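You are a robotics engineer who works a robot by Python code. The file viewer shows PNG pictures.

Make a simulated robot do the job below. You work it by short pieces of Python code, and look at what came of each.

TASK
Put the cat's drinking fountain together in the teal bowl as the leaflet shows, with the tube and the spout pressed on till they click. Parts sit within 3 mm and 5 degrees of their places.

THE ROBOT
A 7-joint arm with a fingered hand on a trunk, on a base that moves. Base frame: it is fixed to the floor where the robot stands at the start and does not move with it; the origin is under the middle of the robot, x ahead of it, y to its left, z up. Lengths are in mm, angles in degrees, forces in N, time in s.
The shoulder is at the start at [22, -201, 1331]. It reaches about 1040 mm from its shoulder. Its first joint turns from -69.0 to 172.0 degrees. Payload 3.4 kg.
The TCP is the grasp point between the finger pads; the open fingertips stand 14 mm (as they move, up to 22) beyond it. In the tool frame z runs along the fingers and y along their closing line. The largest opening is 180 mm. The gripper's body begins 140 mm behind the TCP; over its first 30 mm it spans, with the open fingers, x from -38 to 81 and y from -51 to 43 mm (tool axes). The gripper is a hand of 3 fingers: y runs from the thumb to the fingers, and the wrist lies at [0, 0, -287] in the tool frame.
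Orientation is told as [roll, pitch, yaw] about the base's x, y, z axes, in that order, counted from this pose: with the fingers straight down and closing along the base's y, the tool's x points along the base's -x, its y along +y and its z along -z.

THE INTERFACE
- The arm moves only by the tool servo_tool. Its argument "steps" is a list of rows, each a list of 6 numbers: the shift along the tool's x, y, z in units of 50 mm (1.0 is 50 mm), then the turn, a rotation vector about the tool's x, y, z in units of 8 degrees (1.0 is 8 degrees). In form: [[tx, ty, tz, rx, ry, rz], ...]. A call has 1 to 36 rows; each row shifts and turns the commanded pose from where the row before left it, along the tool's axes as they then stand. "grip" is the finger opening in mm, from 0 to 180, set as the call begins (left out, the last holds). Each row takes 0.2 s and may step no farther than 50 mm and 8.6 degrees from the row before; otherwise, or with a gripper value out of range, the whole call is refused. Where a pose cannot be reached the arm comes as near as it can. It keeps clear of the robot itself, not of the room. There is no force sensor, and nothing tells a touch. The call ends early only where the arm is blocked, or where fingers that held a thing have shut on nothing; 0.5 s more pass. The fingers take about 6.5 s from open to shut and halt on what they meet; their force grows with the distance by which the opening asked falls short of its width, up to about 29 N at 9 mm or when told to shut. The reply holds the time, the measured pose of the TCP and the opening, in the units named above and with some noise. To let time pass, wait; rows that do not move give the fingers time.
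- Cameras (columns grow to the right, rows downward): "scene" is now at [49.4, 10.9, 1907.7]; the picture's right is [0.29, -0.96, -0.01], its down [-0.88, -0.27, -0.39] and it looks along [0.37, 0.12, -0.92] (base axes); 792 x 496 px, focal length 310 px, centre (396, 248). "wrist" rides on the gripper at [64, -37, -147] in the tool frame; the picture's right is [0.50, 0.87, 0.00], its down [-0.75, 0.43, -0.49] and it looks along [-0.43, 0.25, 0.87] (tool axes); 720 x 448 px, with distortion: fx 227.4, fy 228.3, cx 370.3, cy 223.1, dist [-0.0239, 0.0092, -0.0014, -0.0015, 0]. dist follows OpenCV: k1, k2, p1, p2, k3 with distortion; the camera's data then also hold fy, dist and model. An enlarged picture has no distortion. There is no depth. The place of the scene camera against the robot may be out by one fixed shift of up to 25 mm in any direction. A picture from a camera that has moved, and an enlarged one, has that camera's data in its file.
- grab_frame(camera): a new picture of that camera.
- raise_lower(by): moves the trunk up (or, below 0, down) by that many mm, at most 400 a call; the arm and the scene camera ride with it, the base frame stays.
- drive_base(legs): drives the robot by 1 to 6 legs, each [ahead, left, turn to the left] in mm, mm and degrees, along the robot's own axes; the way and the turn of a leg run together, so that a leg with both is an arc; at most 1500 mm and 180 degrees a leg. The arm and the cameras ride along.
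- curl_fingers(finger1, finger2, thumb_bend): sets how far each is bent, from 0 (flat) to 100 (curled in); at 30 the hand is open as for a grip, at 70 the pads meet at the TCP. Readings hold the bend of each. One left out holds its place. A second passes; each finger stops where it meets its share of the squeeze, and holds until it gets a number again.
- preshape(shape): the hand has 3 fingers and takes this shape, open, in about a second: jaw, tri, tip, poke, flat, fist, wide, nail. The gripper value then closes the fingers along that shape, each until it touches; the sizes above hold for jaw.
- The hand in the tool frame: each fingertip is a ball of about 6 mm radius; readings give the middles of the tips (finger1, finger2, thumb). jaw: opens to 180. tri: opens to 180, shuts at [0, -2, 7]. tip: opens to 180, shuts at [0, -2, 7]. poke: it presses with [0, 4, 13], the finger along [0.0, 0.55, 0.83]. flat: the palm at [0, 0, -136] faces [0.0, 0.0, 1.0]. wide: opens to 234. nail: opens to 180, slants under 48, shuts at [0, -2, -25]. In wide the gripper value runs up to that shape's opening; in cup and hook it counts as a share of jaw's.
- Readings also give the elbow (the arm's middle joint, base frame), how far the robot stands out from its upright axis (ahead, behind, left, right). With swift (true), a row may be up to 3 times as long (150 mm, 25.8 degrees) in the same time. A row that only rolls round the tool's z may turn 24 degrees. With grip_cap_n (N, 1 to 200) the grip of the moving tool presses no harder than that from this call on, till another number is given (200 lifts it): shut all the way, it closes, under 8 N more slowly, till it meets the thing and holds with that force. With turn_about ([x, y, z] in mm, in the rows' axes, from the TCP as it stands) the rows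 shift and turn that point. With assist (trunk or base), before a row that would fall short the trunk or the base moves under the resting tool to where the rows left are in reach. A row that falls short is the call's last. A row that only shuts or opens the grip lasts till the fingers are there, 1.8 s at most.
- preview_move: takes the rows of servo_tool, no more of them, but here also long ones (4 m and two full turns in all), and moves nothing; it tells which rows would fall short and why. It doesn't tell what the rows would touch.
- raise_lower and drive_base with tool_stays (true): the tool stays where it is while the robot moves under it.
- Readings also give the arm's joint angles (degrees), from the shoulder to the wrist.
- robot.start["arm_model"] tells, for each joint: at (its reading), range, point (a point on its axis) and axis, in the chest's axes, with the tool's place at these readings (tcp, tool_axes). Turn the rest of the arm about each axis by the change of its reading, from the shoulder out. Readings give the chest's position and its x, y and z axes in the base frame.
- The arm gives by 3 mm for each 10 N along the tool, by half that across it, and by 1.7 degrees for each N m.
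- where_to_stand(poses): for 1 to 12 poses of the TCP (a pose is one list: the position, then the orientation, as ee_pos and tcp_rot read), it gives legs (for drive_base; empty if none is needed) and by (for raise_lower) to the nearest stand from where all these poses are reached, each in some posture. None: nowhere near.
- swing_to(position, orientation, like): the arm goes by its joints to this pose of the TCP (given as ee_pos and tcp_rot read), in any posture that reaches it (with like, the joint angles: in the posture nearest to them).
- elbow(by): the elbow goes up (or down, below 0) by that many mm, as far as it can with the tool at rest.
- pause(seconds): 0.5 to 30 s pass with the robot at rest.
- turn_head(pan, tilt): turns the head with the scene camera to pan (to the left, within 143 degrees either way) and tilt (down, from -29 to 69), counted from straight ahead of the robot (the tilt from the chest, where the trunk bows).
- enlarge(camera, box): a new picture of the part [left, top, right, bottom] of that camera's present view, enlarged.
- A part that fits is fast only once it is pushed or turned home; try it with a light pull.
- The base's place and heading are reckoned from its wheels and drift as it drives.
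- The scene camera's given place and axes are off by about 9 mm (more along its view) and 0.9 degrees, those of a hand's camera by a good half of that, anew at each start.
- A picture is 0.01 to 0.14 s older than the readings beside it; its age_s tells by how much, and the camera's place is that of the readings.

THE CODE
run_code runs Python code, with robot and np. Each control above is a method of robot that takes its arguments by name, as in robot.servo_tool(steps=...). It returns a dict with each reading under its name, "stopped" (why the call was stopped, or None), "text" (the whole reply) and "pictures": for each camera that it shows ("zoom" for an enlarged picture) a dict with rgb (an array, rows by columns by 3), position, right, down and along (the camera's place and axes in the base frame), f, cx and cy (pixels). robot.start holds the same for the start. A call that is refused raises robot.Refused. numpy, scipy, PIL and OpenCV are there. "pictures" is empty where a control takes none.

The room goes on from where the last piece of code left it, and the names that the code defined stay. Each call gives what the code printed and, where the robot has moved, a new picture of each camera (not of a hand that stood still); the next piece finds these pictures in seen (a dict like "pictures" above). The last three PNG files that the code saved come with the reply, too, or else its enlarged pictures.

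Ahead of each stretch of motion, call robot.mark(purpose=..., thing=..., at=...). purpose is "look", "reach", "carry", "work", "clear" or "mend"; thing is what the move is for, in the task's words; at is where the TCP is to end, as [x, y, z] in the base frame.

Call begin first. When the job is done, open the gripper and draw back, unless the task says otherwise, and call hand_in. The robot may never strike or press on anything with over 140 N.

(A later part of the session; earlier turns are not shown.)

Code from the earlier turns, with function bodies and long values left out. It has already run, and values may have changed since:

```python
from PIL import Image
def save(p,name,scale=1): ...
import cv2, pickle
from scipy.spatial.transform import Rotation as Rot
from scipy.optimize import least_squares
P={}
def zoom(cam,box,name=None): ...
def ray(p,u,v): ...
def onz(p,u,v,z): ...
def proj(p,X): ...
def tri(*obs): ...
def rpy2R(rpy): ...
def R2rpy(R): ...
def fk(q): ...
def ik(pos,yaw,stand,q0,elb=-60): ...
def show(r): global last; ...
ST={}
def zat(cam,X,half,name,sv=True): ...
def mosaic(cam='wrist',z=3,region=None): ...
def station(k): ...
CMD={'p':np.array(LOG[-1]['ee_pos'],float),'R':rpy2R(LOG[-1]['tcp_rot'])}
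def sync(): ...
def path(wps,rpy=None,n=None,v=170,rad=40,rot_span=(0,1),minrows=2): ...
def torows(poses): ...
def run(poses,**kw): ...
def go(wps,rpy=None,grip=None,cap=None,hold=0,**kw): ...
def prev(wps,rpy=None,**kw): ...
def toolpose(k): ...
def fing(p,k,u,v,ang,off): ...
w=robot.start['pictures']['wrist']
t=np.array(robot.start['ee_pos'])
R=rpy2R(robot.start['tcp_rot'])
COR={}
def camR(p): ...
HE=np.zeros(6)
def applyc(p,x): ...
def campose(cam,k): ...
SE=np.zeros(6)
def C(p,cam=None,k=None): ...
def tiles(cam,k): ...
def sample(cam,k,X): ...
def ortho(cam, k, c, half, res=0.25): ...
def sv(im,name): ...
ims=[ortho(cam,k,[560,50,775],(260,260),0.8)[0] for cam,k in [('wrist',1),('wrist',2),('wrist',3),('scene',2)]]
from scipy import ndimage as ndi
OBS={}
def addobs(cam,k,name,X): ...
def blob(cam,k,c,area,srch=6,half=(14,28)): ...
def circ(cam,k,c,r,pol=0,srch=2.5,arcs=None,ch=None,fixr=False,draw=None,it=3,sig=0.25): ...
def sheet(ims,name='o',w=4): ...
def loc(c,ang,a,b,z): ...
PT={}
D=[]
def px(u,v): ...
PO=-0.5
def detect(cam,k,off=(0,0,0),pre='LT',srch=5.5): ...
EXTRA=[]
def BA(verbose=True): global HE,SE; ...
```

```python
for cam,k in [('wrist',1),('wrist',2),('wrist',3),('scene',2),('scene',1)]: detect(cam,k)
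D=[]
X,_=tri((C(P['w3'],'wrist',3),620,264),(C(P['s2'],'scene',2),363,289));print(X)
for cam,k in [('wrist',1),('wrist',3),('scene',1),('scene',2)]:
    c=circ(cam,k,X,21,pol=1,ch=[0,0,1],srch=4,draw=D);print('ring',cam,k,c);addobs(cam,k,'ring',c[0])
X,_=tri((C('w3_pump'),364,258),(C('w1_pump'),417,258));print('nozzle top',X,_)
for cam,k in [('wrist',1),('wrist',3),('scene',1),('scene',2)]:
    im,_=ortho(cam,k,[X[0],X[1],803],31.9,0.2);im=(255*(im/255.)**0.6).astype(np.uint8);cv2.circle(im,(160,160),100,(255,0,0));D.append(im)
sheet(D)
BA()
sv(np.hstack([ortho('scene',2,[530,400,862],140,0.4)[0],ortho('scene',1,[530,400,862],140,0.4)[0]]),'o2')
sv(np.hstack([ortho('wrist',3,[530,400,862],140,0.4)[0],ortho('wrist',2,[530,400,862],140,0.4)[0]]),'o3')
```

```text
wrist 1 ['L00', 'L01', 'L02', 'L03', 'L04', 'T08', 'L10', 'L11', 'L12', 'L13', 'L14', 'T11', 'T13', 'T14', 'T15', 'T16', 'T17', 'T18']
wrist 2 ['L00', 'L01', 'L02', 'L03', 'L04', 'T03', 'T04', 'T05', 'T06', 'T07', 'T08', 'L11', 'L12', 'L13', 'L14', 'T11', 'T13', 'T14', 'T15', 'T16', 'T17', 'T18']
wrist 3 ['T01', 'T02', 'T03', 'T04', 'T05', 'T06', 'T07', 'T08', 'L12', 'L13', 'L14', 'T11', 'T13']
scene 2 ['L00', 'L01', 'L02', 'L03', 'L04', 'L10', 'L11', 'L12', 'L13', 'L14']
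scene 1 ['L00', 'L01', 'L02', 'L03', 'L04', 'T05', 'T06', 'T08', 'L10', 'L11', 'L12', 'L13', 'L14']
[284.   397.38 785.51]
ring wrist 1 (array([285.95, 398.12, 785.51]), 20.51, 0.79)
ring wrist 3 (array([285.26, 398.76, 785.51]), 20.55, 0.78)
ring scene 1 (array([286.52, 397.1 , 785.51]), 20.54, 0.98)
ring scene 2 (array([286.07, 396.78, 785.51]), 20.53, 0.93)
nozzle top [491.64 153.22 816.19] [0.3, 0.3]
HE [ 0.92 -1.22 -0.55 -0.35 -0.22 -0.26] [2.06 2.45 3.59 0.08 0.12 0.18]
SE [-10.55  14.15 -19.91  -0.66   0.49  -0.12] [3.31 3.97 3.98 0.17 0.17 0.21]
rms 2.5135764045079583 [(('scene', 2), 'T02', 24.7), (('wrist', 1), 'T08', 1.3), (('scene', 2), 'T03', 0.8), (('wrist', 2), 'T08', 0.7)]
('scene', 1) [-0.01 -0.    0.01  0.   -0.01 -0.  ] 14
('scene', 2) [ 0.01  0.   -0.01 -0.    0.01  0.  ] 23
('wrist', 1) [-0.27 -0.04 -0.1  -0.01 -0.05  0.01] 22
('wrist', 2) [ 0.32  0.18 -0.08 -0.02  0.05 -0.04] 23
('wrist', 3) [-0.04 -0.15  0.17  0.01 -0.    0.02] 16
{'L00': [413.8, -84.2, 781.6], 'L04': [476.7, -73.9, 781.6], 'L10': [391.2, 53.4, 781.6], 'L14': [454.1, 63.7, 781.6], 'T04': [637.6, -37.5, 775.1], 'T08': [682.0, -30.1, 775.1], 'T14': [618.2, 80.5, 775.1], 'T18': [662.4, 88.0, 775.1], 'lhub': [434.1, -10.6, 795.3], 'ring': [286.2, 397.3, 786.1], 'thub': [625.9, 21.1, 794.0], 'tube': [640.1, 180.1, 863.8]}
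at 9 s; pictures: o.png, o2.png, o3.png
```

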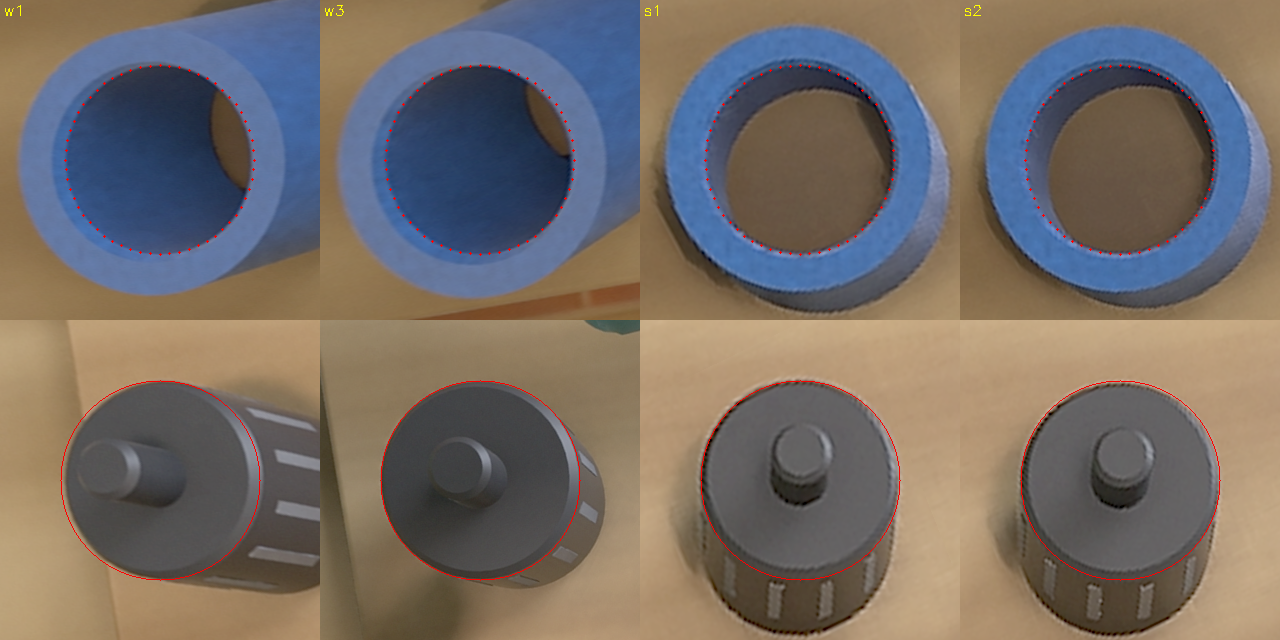

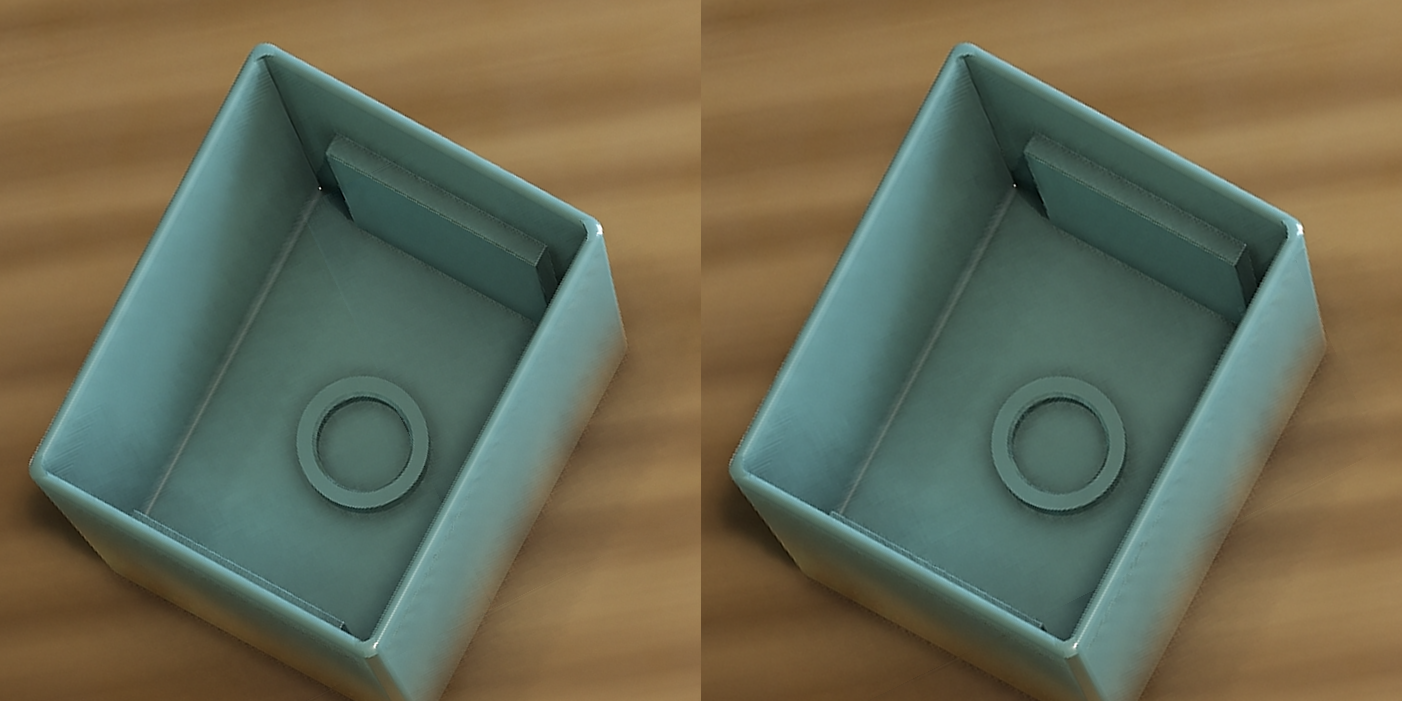

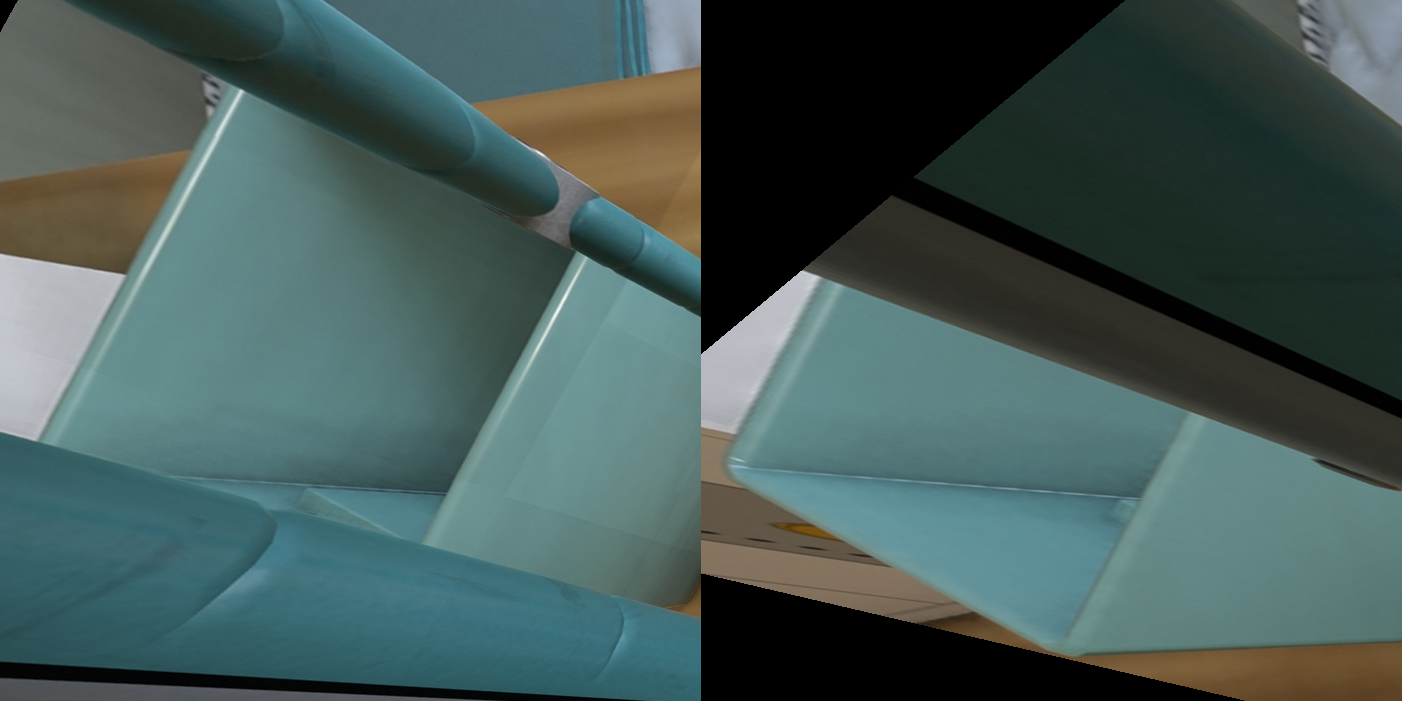

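```python
del OBS[('scene',2,'T02')]
offs=[];Rs=[]
for k in (1,2,3):
    t,R=toolpose(k);w=P['w%d'%k];offs.append(R.T@(w['position']-t));Rs.append(camR(w)@R)
w=robot.start['pictures']['wrist'];t=np.array(robot.start['ee_pos']);R=rpy2R(robot.start['tcp_rot']);offs.append(R.T@(w['position']-t));Rs.append(camR(w)@R)
CO=np.mean(offs,0);CR=Rot.from_matrix(Rs).mean().as_matrix()
def tool2(k):
    w=ST[k]['wrist'];R=camR(w).T@CR;return np.array(w['position'])-R@CO,R
def tipview(k,i,half=14,res=0.0875):
    t,R=tool2(k);c=t+R@np.array(ST[k]['r']['fingertips'][i]);o,Rc=campose('wrist',k);d=c-o;d/=np.linalg.norm(d)
    ex=Rc[0]-d*(Rc[0]@d);ex/=np.linalg.norm(ex);ey=np.cross(d,ex);a=(np.arange(320)-159.5)*res
    X=c+a[None,:,None]*ex+a[:,None,None]*ey;return np.ascontiguousarray(sample('wrist',k,X)),X
t,R=tool2(3)
for i in range(3): zat('wrist',t+R@np.array(ST[3]['r']['fingertips'][i]),10,'tip%d'%i,0)
D=[];TV={}
for k in (1,2,3):
    for i in range(3):
        im,X=tipview(k,i);TV[k,i]=X;im=(255*(im/255.)**0.7).astype(np.uint8);cv2.circle(im,(160,160),int(6/0.0875),(255,0,0));D.append(im)
sheet(D,w=3)
```

```text
at 9 s; pictures: o.png
```

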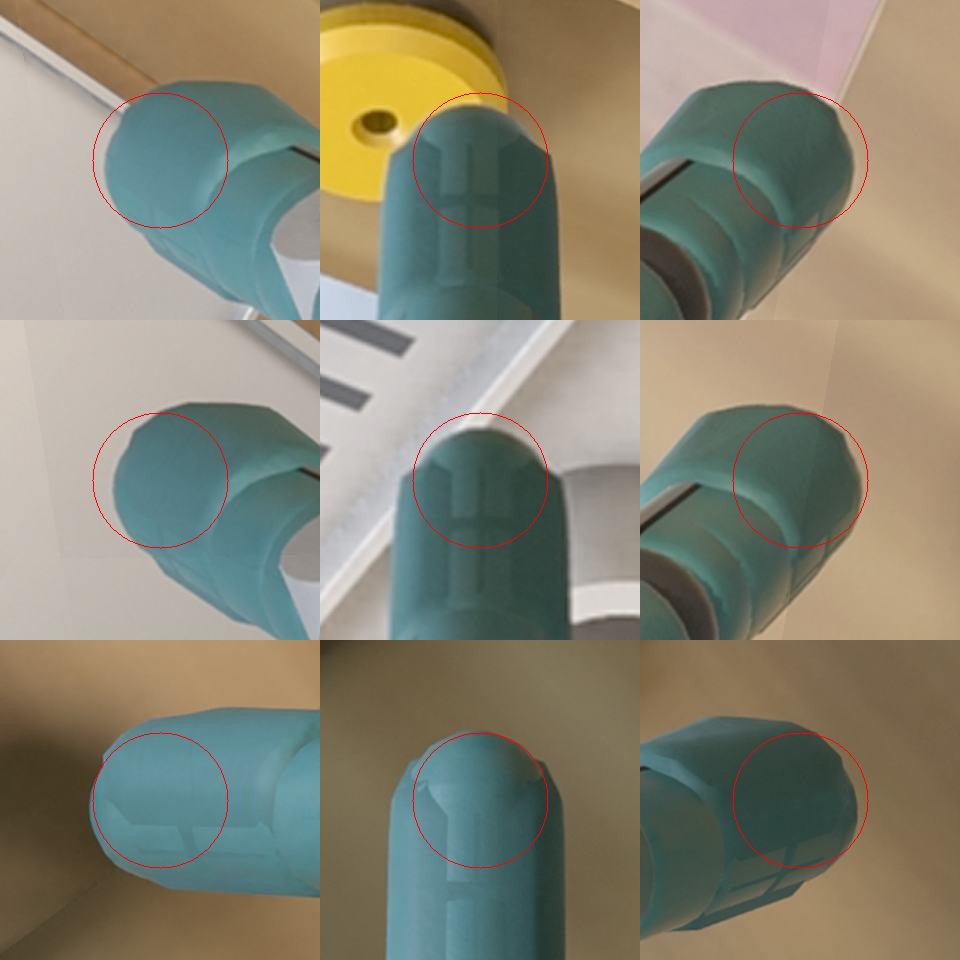

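```python
def here():
    w=robot.grab_frame(camera='wrist')['pictures']['wrist'];R=camR(w).T@CR;return np.array(w['position'])-R@CO,R
t,R=here();print(t,R2rpy(R))
CMD['p'],CMD['R']=t,R
r=go([[491.6,153.0,800.5]],30,grip=56,n=5)
t,R=here();print(t,R2rpy(R))
station(4);zat('wrist',[491.6,153.2,800],45,'pump');
D=[]
print(circ('wrist',4,[491.6,153.2,802],19.7,pol=1,arcs=[(-20,140)],draw=D));sheet(D)
```

```text
[493.61 155.47 849.64] [-0.15  0.28 30.05]
{'stopped': None, 'clock': 10.1, 'ee_pos': [492.2, 154.8, 800.6], 'tcp_rot': [-0.1, -0.1, 30.0], 'opening': 55.8, 'fingertips': [[28.7, 17.1, 5.9], [-29.4, 16.8, 7.0], [-0.3, -34.1, 7.5]], 'joint angles': [73.0, 39.3, -78.6, 125.4, 73.7, -97.5, -27.6], 'elbow': [403.6, -197.7, 1052.8], 'robot x, y, heading': [-3.2, 162.2, 9.0], 'chest position': [31.4, 162.5, 1169.5]}
cmd [491.6 153.  800.5] [ 0.  0. 30.] err [0.6 1.8 0.1]
[491.5  154.11 800.41] [-0.03 -0.18 30.04]
(array([491.04, 153.78, 802.  ]), 19.78, 1.0)
at 10 s; pictures: scene, wrist, w4_pump.png, o.png
```

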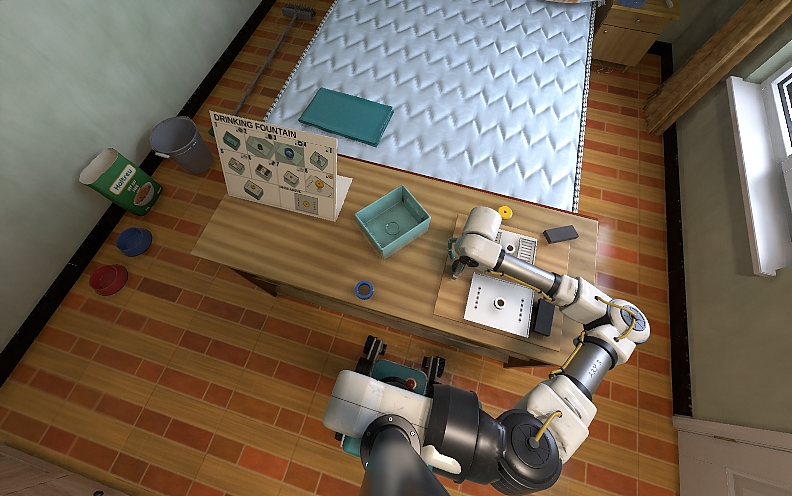

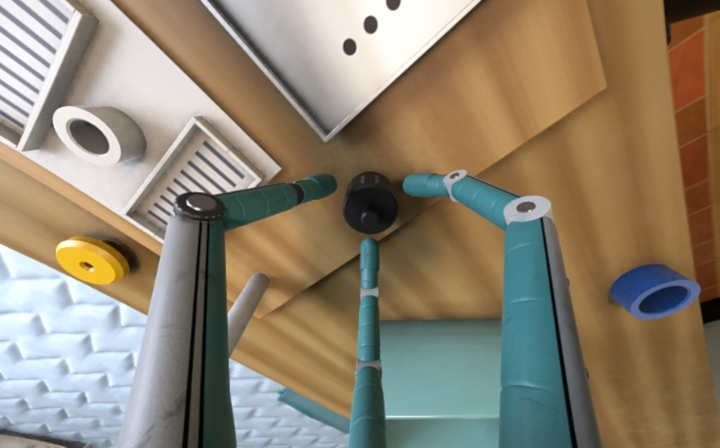

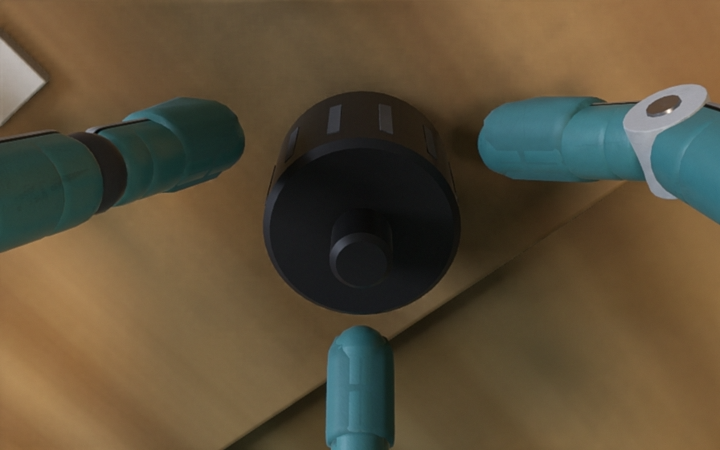

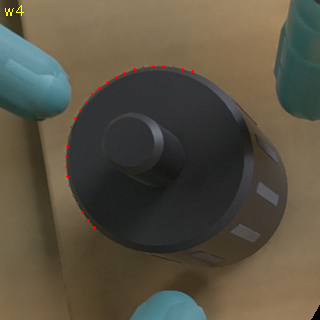

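```python
mosaic();zat('wrist',[745,90,780],35,'spout');zat('wrist',[286,397,780],40,'ring',0)
r=robot.servo_tool(steps=[[0]*6],grip=0,grip_cap_n=12);show(r)
station(5);zat('wrist',[491.6,153.2,800],45,'pump');
t,R=here();print(t,R2rpy(R))
D=[]
c=circ('wrist',5,[491.6,153.2,802],19.7,pol=1,arcs=[(-20,140)],draw=D);print(c,R.T@(c[0]-t));sheet(D)
```

```text
{'stopped': None, 'clock': 11.4, 'ee_pos': [492.2, 154.9, 800.5], 'tcp_rot': [0.0, -0.2, 30.0], 'opening': 35.1, 'fingertips': [[20.4, 11.9, 6.4], [-21.5, 13.1, 6.7], [-0.5, -22.2, 7.3]], 'joint angles': [73.0, 39.3, -78.6, 125.5, 73.7, -97.4, -27.6], 'elbow': [403.6, -197.7, 1052.8], 'robot x, y, heading': [-3.2, 162.2, 9.0], 'chest position': [31.4, 162.5, 1169.4]}
[491.46 154.2  800.47] [-0.01 -0.21 30.02]
(array([490.43, 154.94, 802.  ]), 19.82, 0.95) [ 0.52  1.15 -1.53]
at 11 s; pictures: scene, wrist, w4_spout.png, w5_pump.png, o.png
```

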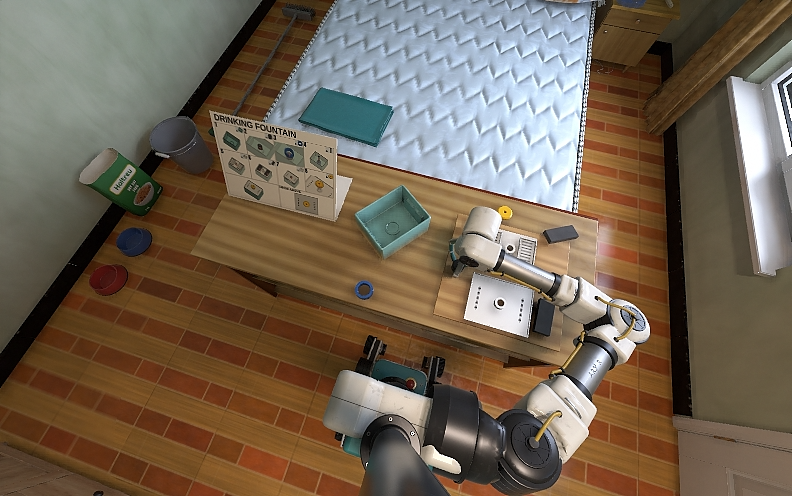

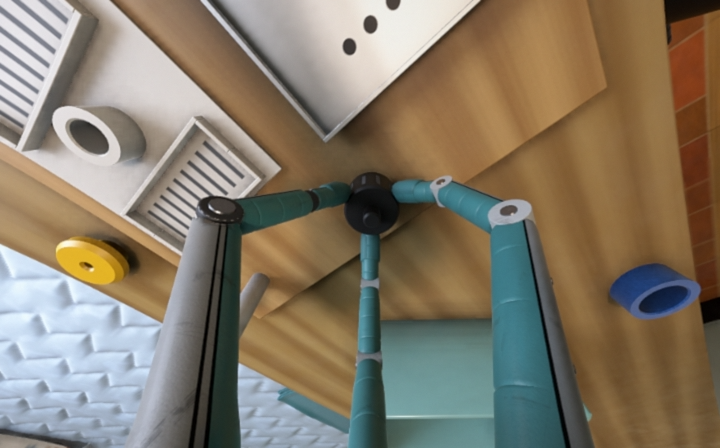

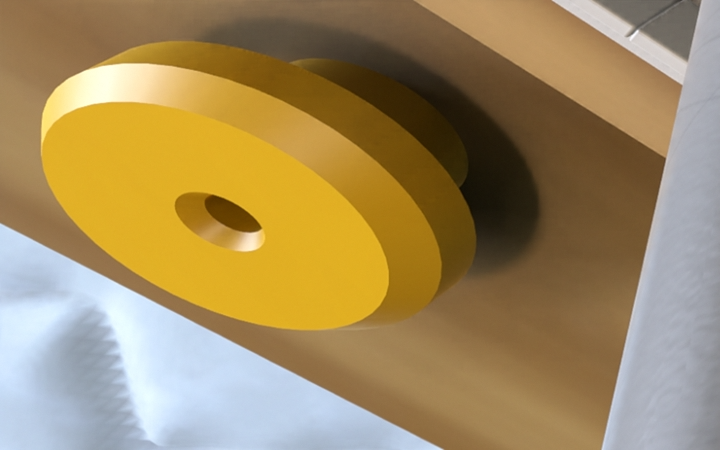

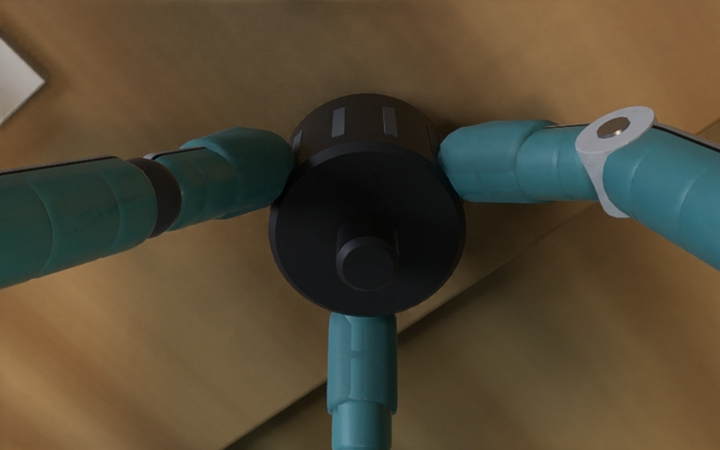

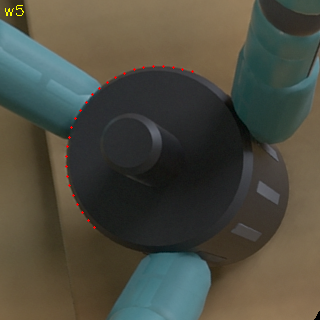

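```python
CMD['p'],CMD['R']=here()
robot.mark(purpose='carry',thing='pump',at=[531,413.5,798])
r=go([[491.5,160,925],[531,413.5,930],[531,413.5,885]],62,rad=[60,40],v=170,rot_span=(0.1,0.85))
t,R=here();print(t,R2rpy(R))
station(6);mosaic();zat('wrist',t,40,'pump');zat('wrist',[531,413.5,773],45,'seat');zat('scene',[555,425,840],150,'bowl');
```

```text
{'stopped': None, 'clock': 14.5, 'ee_pos': [532.1, 414.7, 887.0], 'tcp_rot': [0.4, -0.3, 61.6], 'opening': 36.0, 'fingertips': [[20.7, 12.6, 6.7], [-21.5, 13.1, 6.7], [0.2, -20.7, 6.0]], 'joint angles': [90.9, 1.5, -83.6, 86.9, 85.1, -95.8, -57.8], 'elbow': [455.6, 52.7, 1138.9], 'robot x, y, heading': [-3.2, 162.1, 9.0], 'chest position': [31.6, 165.9, 1170.7]}
cmd [531.  413.5 885. ] [ 0.  0. 62.] err [1.1 1.2 2. ]
[533.33 413.62 887.41] [ 0.31 -0.24 61.77]
at 14 s; pictures: scene, wrist, w6_pump.png, w6_seat.png, s6_bowl.png
```

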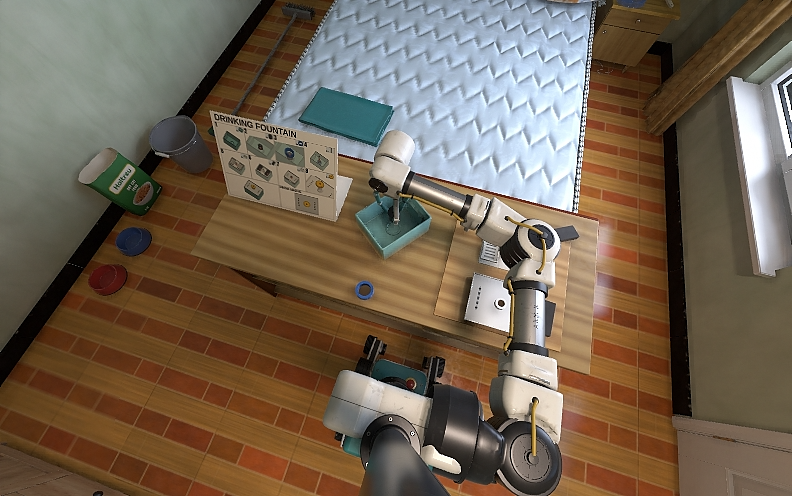

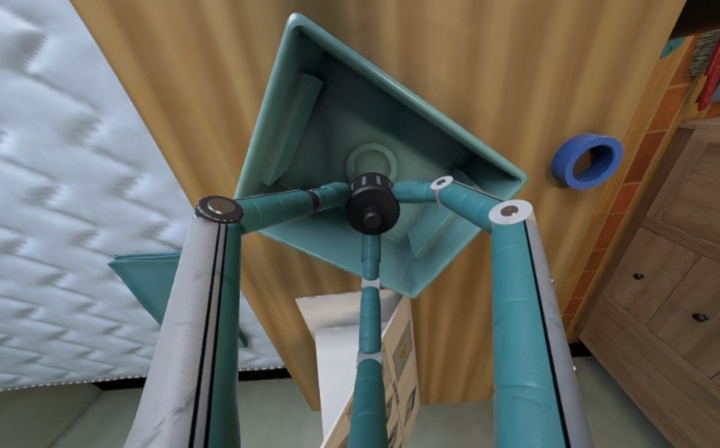

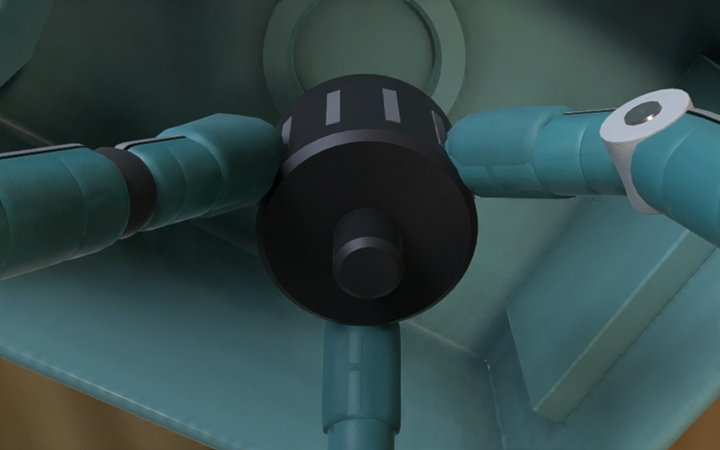

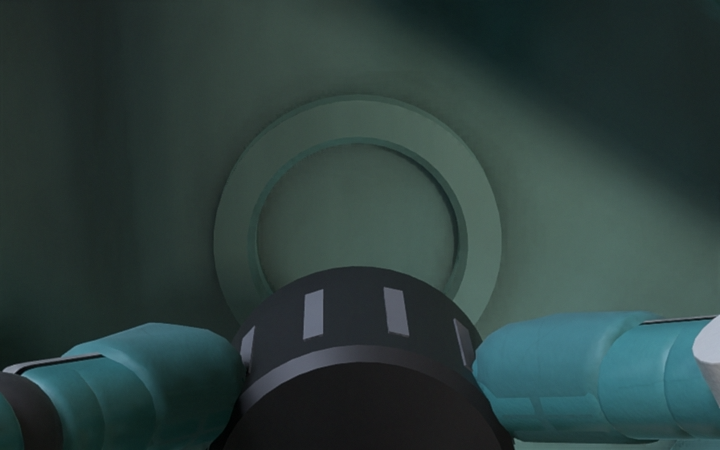

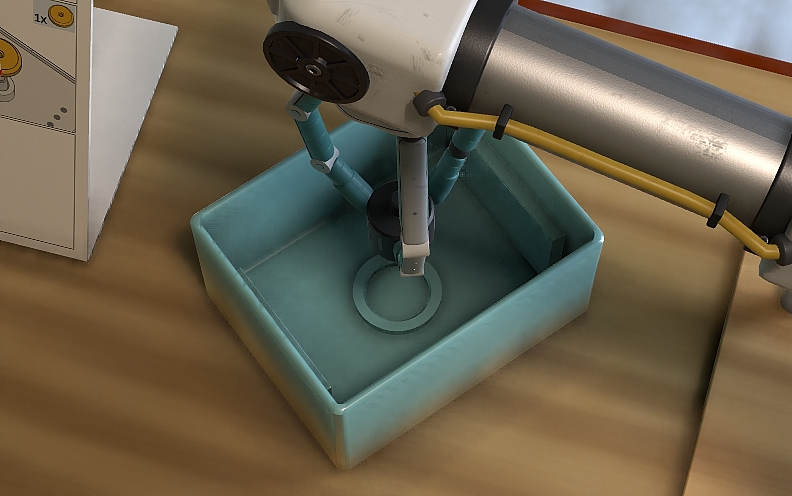

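```python
D=[]
detect('wrist',4)
c=circ('wrist',4,PT['thub'],10.5,pol=1,draw=D);print(c);addobs('wrist',4,'thub',c[0])
zat('wrist',PT['ring'],35,'ring',0);mosaic('scene',5,(330,170,600,345));detect('scene',6)
for cam,k,arcs in [('wrist',1,[(10,200)]),('wrist',3,[(30,210)]),('wrist',4,[(30,210)]),('wrist',6,[(80,260)]),('scene',1,[(-45,135)]),('scene',2,[(-45,135)]),('scene',6,[(-45,135)])]:
    c=circ(cam,k,[286.2,397.3,787],29,pol=-1,ch=[-1,0,1],srch=2,arcs=arcs,draw=D);print('ring',cam,k,c);addobs(cam,k,'ring',c[0])
for cam,k,arcs in [('wrist',6,[(-200,20)]),('scene',1,None),('scene',2,None),('scene',6,[(40,340)])]:
    c=circ(cam,k,[531,413.5,773],29,pol=-1,srch=2.5,arcs=arcs,draw=D);print('seat',cam,k,c);addobs(cam,k,'seat',c[0])
sheet(D)
BA()
sv(np.hstack([ortho('scene',2,[530,413,862],140,0.4)[0],ortho('wrist',6,[530,413,862],140,0.4)[0]]),'o2')
```

```text
wrist 4 ['L13', 'L14', 'T11']
(array([624.5 ,  22.02, 793.97]), 10.61, 1.0)
scene 6 ['L10', 'L11', 'L12', 'L13', 'L14']
ring wrist 1 (array([286.13, 397.46, 787.  ]), 28.89, 1.0)
ring wrist 3 (array([285.9 , 397.83, 787.  ]), 28.9, 1.0)
ring wrist 4 (array([285.45, 398.29, 787.  ]), 28.9, 1.0)
ring wrist 6 (array([286.6 , 400.18, 787.  ]), 28.98, 1.0)
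ring scene 1 (array([286.32, 397.71, 787.  ]), 28.92, 1.0)
ring scene 2 (array([286.41, 397.49, 787.  ]), 28.88, 1.0)
ring scene 6 (array([286.26, 397.74, 787.  ]), 28.89, 1.0)
seat wrist 6 (array([530.87, 413.24, 773.  ]), 29.37, 0.29)
seat scene 1 (array([532.41, 415.34, 773.  ]), 29.0, 0.99)
seat scene 2 (array([532.36, 415.1 , 773.  ]), 28.99, 1.0)
seat scene 6 (array([532.2 , 415.39, 773.  ]), 29.01, 0.95)
HE [ 2.09  0.19  0.69 -0.28 -0.11 -0.4 ] [1.46 2.18 3.4  0.08 0.09 0.16]
SE [-14.63  12.13 -19.14  -0.81   0.55  -0.31] [2.97 3.63 3.87 0.16 0.15 0.18]
rms 0.5423382686300969 [(('scene', 6), 'seat', 2.6), (('scene', 2), 'seat', 2.6), (('scene', 1), 'seat', 2.4), (('wrist', 1), 'T08', 1.3)]
('scene', 1) [-0.03 -0.02  0.01  0.01 -0.02 -0.  ] 15
('scene', 2) [ 0.01  0.01 -0.02 -0.01  0.01  0.  ] 23
('scene', 6) [ 0.02  0.01 -0.   -0.01  0.01 -0.  ] 7
('wrist', 1) [-0.33  0.02 -0.12 -0.01 -0.04  0.02] 22
('wrist', 2) [ 0.35  0.02 -0.08 -0.01  0.05 -0.04] 23
('wrist', 3) [ 0.2  -0.09  0.44  0.    0.01  0.05] 15
('wrist', 4) [-0.24  0.08 -0.14  0.01 -0.05 -0.01] 5
('wrist', 6) [ 0.04 -0.03 -0.1   0.01  0.02 -0.03] 2
{'L00': [413.8, -82.2, 780.8], 'L04': [476.7, -71.7, 780.8], 'L10': [390.7, 55.6, 780.8], 'L14': [453.6, 66.1, 780.7], 'T04': [637.7, -34.8, 774.1], 'T08': [682.0, -27.2, 774.1], 'T14': [617.9, 83.3, 774.1], 'T18': [662.1, 90.9, 774.1], 'lhub': [433.9, -8.5, 794.5], 'ring': [284.2, 400.6, 785.9], 'seat': [529.2, 414.7, 773.2], 'thub': [625.8, 23.9, 792.8], 'tube': [639.6, 183.0, 862.8]}
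at 14 s; pictures: o.png, o2.png
```

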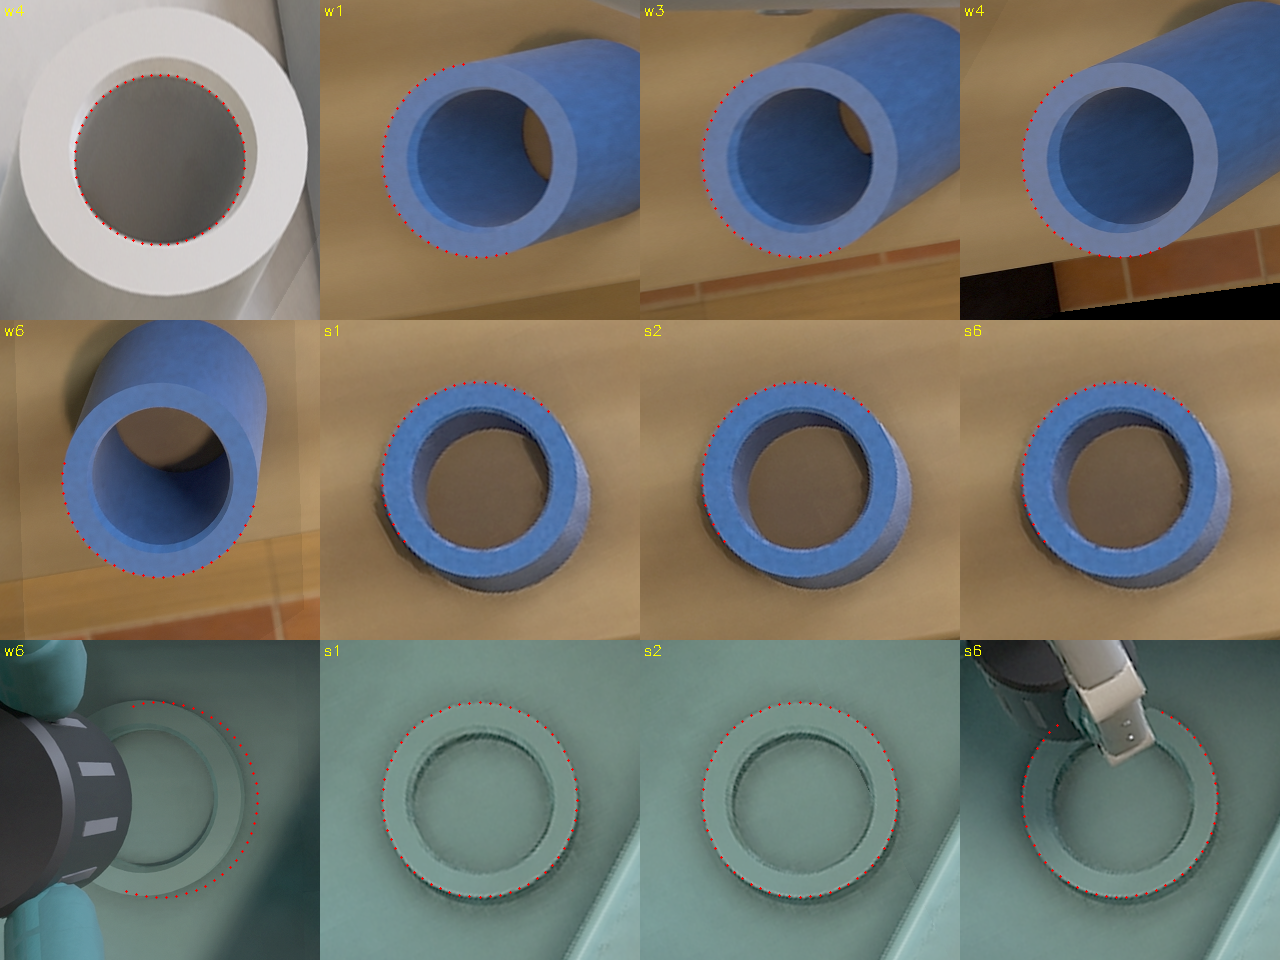

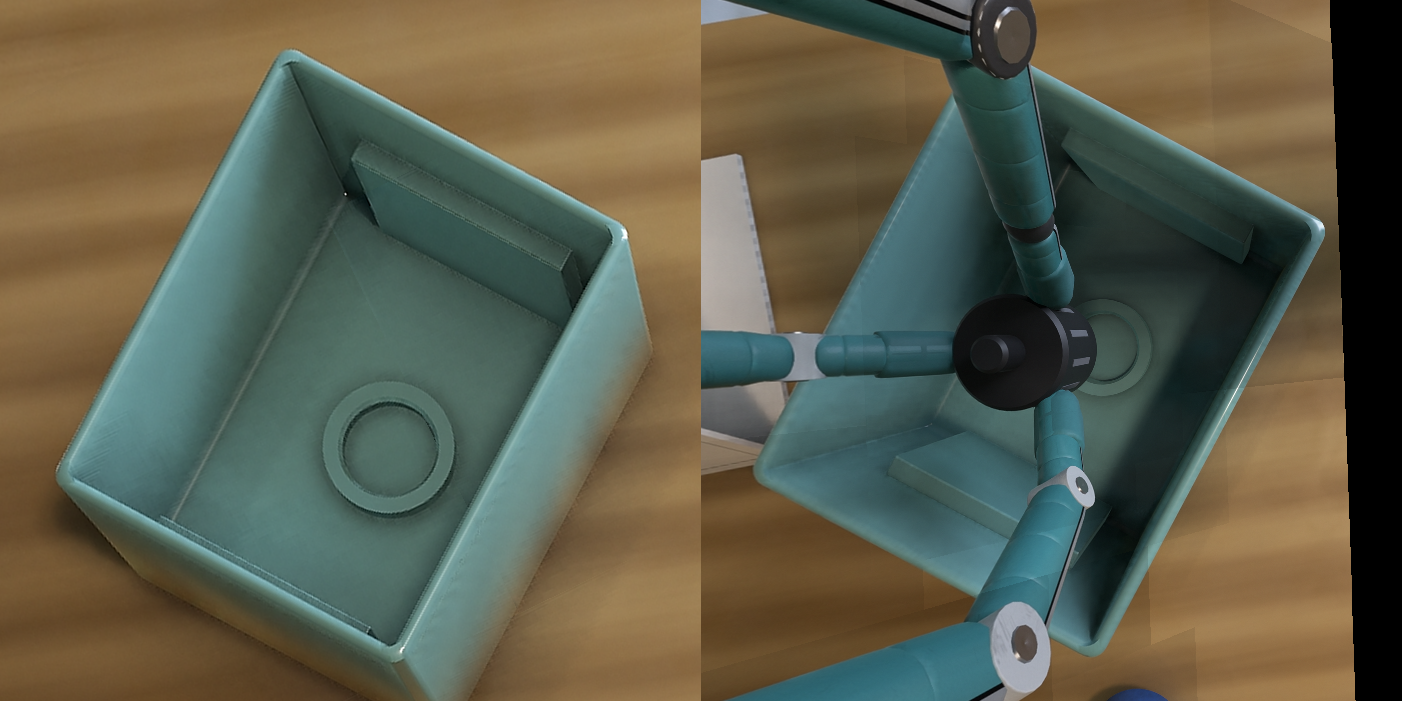

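```python
D=[]
c=circ('wrist',6,[529.8,418.5,773],29,pol=-1,srch=1.2,arcs=[(-200,20)],draw=D);print('seat',c);addobs('wrist',6,'seat',c[0])
BA()
t,R=tool2(6)
c=circ('wrist',6,t+R@[0,2,-0.5],19.7,pol=1,arcs=[(10,170)],draw=D);print(c,R.T@(c[0]-t))
c2=circ('scene',6,c[0],19.7,pol=1,arcs=[(60,130),(-70,-30)],fixr=True,draw=D);print(c2)
t5,R5=tool2(5)
c=circ('wrist',5,t5+R5@[0,2,-0.5],19.7,pol=1,arcs=[(-20,140)],draw=D);print(c,R5.T@(c[0]-t5))
for k in (3,6):
  for i in range(3):
        im,X=tipview(k,i);im=(255*(im/255.)**0.7).astype(np.uint8);cv2.circle(im,(160,160),int(6/0.0875),(255,0,0));D.append(im)
sheet(D)
```

```text
seat (array([529.74, 419.58, 773.  ]), 29.41, 0.74)
HE [ 3.14  0.71  1.18 -0.29 -0.06 -0.48] [1.43 2.17 3.39 0.08 0.09 0.16]
SE [-12.3   13.47 -21.19  -0.73   0.34  -0.35] [2.91 3.62 3.83 0.16 0.14 0.18]
rms 0.2985710395902259 [(('wrist', 1), 'T08', 1.4), (('scene', 2), 'T03', 0.9), (('scene', 2), 'T04', 0.8), (('wrist', 1), 'ring', 0.8)]
('scene', 1) [ 0.01 -0.01  0.01  0.    0.   -0.01] 15
('scene', 2) [-0.01  0.01  0.   -0.   -0.    0.01] 23
('scene', 6) [-0.    0.   -0.01 -0.   -0.   -0.  ] 7
('wrist', 1) [-0.33 -0.02 -0.16 -0.01 -0.04  0.02] 22
('wrist', 2) [ 0.33  0.01 -0.09 -0.01  0.05 -0.04] 23
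('wrist', 3) [ 0.22 -0.02  0.46 -0.01  0.02  0.04] 15
('wrist', 4) [-0.25  0.15 -0.12 -0.   -0.04 -0.02] 5
('wrist', 6) [ 0.07 -0.12 -0.08  0.02  0.02 -0.01] 2
{'L00': [413.5, -81.0, 780.6], 'L04': [476.5, -70.4, 780.6], 'L10': [390.3, 56.7, 780.6], 'L14': [453.2, 67.3, 780.6], 'T04': [637.4, -33.2, 773.9], 'T08': [681.8, -25.6, 773.9], 'T14': [617.4, 84.8, 773.9], 'T18': [661.6, 92.5, 773.9], 'lhub': [433.5, -7.3, 794.4], 'ring': [283.4, 401.0, 786.1], 'seat': [528.6, 419.4, 775.3], 'thub': [625.5, 25.4, 792.6], 'tube': [639.0, 184.7, 862.6]}
(array([528.84, 416.34, 887.92]), 19.94, 0.91) [-0.27  5.24 -0.48]
(array([526.55, 416.3 , 887.92]), 19.7, 0.51)
(array([489.43, 158.48, 800.97]), 19.87, 0.95) [-0.39  4.73 -0.5 ]
at 14 s; pictures: o.png
```

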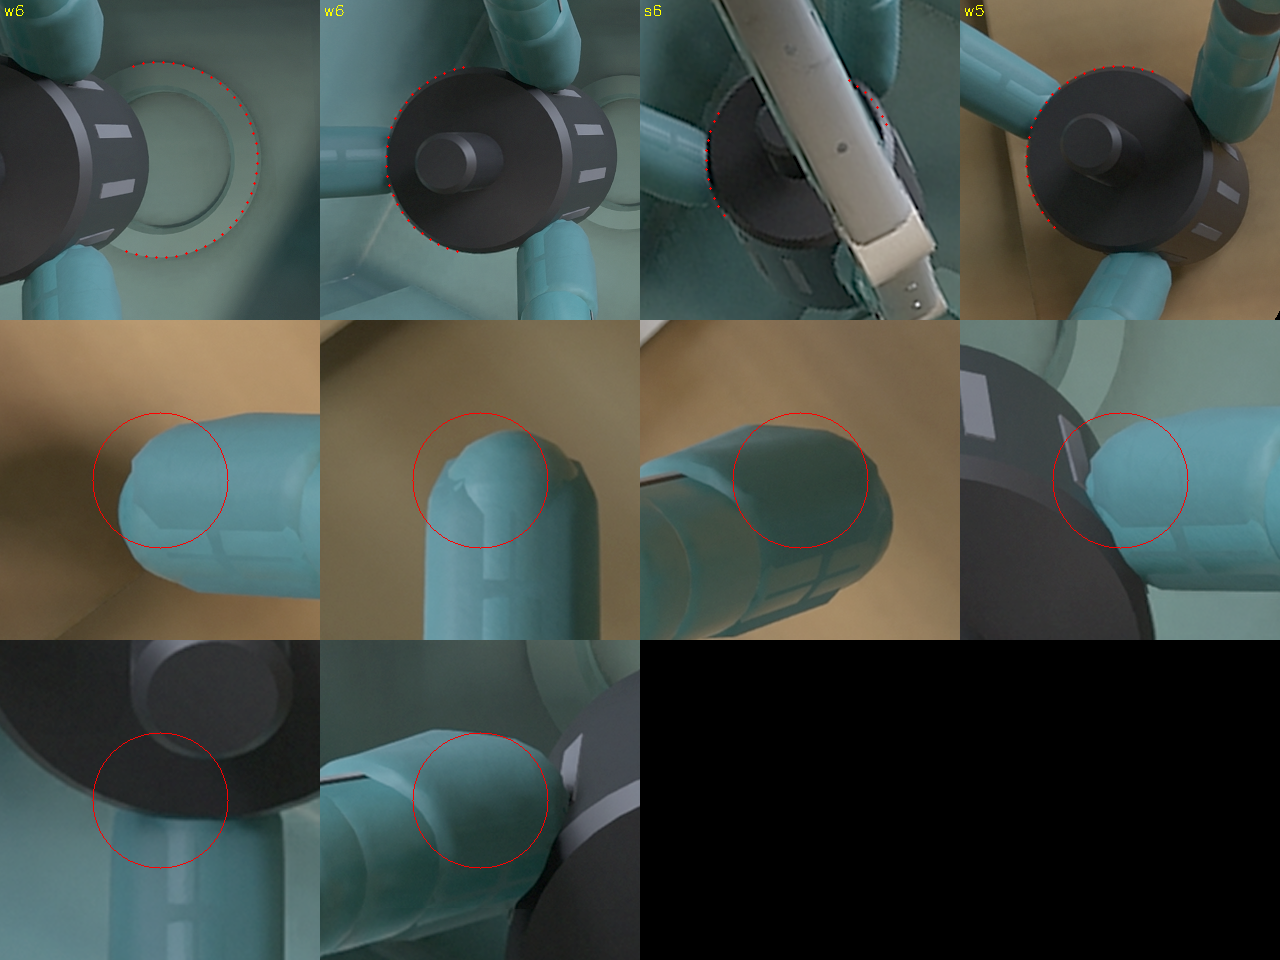

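```python
def toolpt_cam(x,X):
    c=CR@(np.array(X)-CO)-x[:3];return Rot.from_rotvec(np.radians(x[3:])).as_matrix().T@c
c0=toolpt_cam(HE+np.array([0.15,-0.05,0.2,0,0,0]),[0,0,7]);uv0=(c0[:2]+[2.7,1.2])/c0[2]
EXTRA[:]=[lambda x:(toolpt_cam(x,[0,0,7])[:2]/toolpt_cam(x,[0,0,7])[2]-uv0)*170/0.5]
BA()
D=[]
X,_=tri((C('w3_pump'),364,258),(C('w1_pump'),417,258));print('nozzle top',X,_)
zp=X[2]-14.2
for k in (1,3,4):print(circ('wrist',k,[X[0],X[1],zp],19.7,pol=1,arcs=[(-10,140)]))
t5,R5=tool2(5);dz=zp-t5[2];print('dz',dz)
t,R=tool2(6)
c=circ('wrist',6,t+R@[0,2,-dz],19.7,pol=1,arcs=[(10,170)],draw=D);print(c,R.T@(c[0]-t));pin=R.T@(c[0]-t)
c=circ('wrist',6,t+R@[0,2,-dz+28.5],19.7,pol=1,arcs=[(220,320)],fixr=True,draw=D);print('bottom',c,R.T@(c[0]-t))
c=circ('wrist',5,t5+R5@[0,2,-dz],19.7,pol=1,arcs=[(-20,140)],draw=D);print(c,R5.T@(c[0]-t5))
c=circ('wrist',5,t5+R5@[0,2,-dz+28.5],19.7,pol=1,arcs=[(190,290)],fixr=True,draw=D);print('bottom',c,R5.T@(c[0]-t5))
print(t,PT['seat']);sheet(D)
```

```text
HE [ 0.99 -0.46  1.21 -0.29 -0.13 -0.33] [0.5  0.6  3.04 0.08 0.08 0.11]
SE [-10.4   11.97 -22.51  -0.76   0.34  -0.18] [2.7  3.16 2.73 0.16 0.14 0.13]
rms 0.3318144593103488 [(('wrist', 1), 'T08', 1.4), (('wrist', 1), 'ring', 1.0), (('scene', 2), 'T03', 0.9), (('scene', 2), 'T04', 0.9)]
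('scene', 1) [ 0.   -0.01 -0.01  0.    0.   -0.01] 15
('scene', 2) [-0.    0.01  0.02 -0.01 -0.    0.01] 23
('scene', 6) [-0.    0.01 -0.02 -0.   -0.   -0.  ] 7
('wrist', 1) [-0.38  0.02 -0.29 -0.02 -0.04  0.02] 22
('wrist', 2) [ 0.35  0.02 -0.04 -0.01  0.05 -0.04] 23
('wrist', 3) [ 0.23  0.02  0.48 -0.01  0.02  0.04] 15
('wrist', 4) [-0.2   0.16 -0.02 -0.   -0.04 -0.01] 5
('wrist', 6) [ 0.09 -0.22 -0.13  0.03  0.02 -0.01] 2
{'L00': [414.3, -83.0, 779.6], 'L04': [477.3, -72.6, 779.6], 'L10': [391.4, 54.9, 779.6], 'L14': [454.4, 65.4, 779.6], 'T04': [638.7, -35.8, 772.9], 'T08': [683.1, -28.3, 772.9], 'T14': [619.0, 82.5, 772.9], 'T18': [663.3, 90.1, 772.9], 'lhub': [434.5, -9.3, 793.4], 'ring': [285.1, 400.6, 785.0], 'seat': [530.9, 418.2, 774.9], 'thub': [626.9, 23.0, 791.6], 'tube': [640.9, 182.4, 861.7]}
nozzle top [491.99 155.31 814.17] [0.2, 0.2]
(array([492.05, 155.27, 799.97]), 19.94, 1.0)
(array([492.16, 155.68, 799.97]), 19.92, 1.0)
(array([492.03, 155.45, 799.97]), 19.92, 1.0)
dz -0.5031272464792664
(array([531.14, 415.45, 886.91]), 19.98, 0.9) [-0.57  2.79  0.51]
bottom (array([531.35, 414.84, 858.41]), 19.7, 0.94) [-0.01  2.16 29.  ]
(array([491.04, 156.63, 799.97]), 19.93, 0.95) [-0.84  2.31  0.51]
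bottom (array([490.89, 156.16, 771.47]), 19.7, 1.0) [-0.38  1.99 29.  ]
[533.33 413.62 887.41] [530.86 418.15 774.87]
at 14 s; pictures: o.png
```

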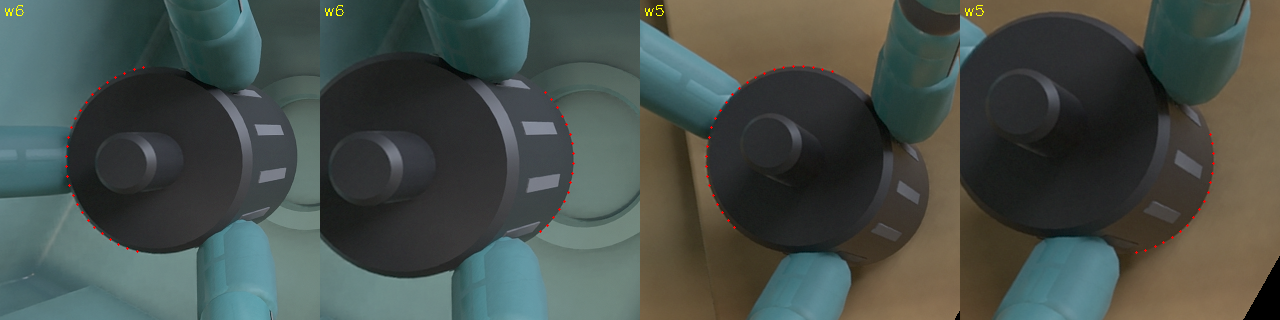

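```python
def ov(cam,k,c,half,res,curves=(),gam=0.7,stretch=True):
    im,X=ortho(cam,k,c,half,res);im=(im/255.)**gam
    if stretch:
        lo_,hi_=np.percentile(im,[1,99.7]);im=np.clip((im-lo_)/(hi_-lo_),0,1)
    im=np.ascontiguousarray((255*im).astype(np.uint8));o,_=campose(cam,k);cols=[(255,0,0),(255,255,0),(0,255,0),(255,0,255),(0,255,255),(255,128,0)]
    for i,Cv in enumerate(curves):
        Cv=np.atleast_2d(Cv);Q=o+(Cv-o)*((c[2]-o[2])/(Cv[:,2]-o[2]))[:,None]
        for q in Q:
            u,v=int(round((X[0,0,1]-q[1])/res)),int(round((X[0,0,0]-q[0])/res))
            cv2.circle(im,(u,v),1,cols[i%6],-1)
    return im
def ci(c,r,n=48):
    a=np.linspace(0,2*np.pi,n,endpoint=False);return np.array(c)+r*np.stack([np.cos(a),np.sin(a),0*a],1)
def re_(c,ang,a,b,step=4):
    cs=[loc(c,ang,sa*a/2,sb*b/2,c[2]) for sa,sb in[(1,1),(1,-1),(-1,-1),(-1,1),(1,1)]]
    return np.vstack([np.linspace(cs[i],cs[i+1],int(np.linalg.norm(cs[i]-cs[i+1])/step)+1) for i in range(4)])
s_=PT['seat']
c=circ('wrist',6,s_,29,pol=-1,srch=0.6,arcs=[(-220,40)],sig=0.15);print(c)
c2=circ('wrist',6,s_,22,pol=1,srch=0.8,arcs=[(-210,30)],sig=0.15);print(c2)
sv(np.hstack([ov('wrist',6,s_,35,0.1,[ci(c[0],c[1]),ci(c2[0],c2[1])]),ov('scene',2,s_,35,0.1,[ci(s_,29),ci(s_-[0,0,5],29)])]),'o')
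```

```text
(array([530.87, 418.24, 774.87]), 29.1, 0.82)
(array([530.89, 418.22, 774.87]), 22.32, 0.98)
at 14 s; pictures: o.png
```

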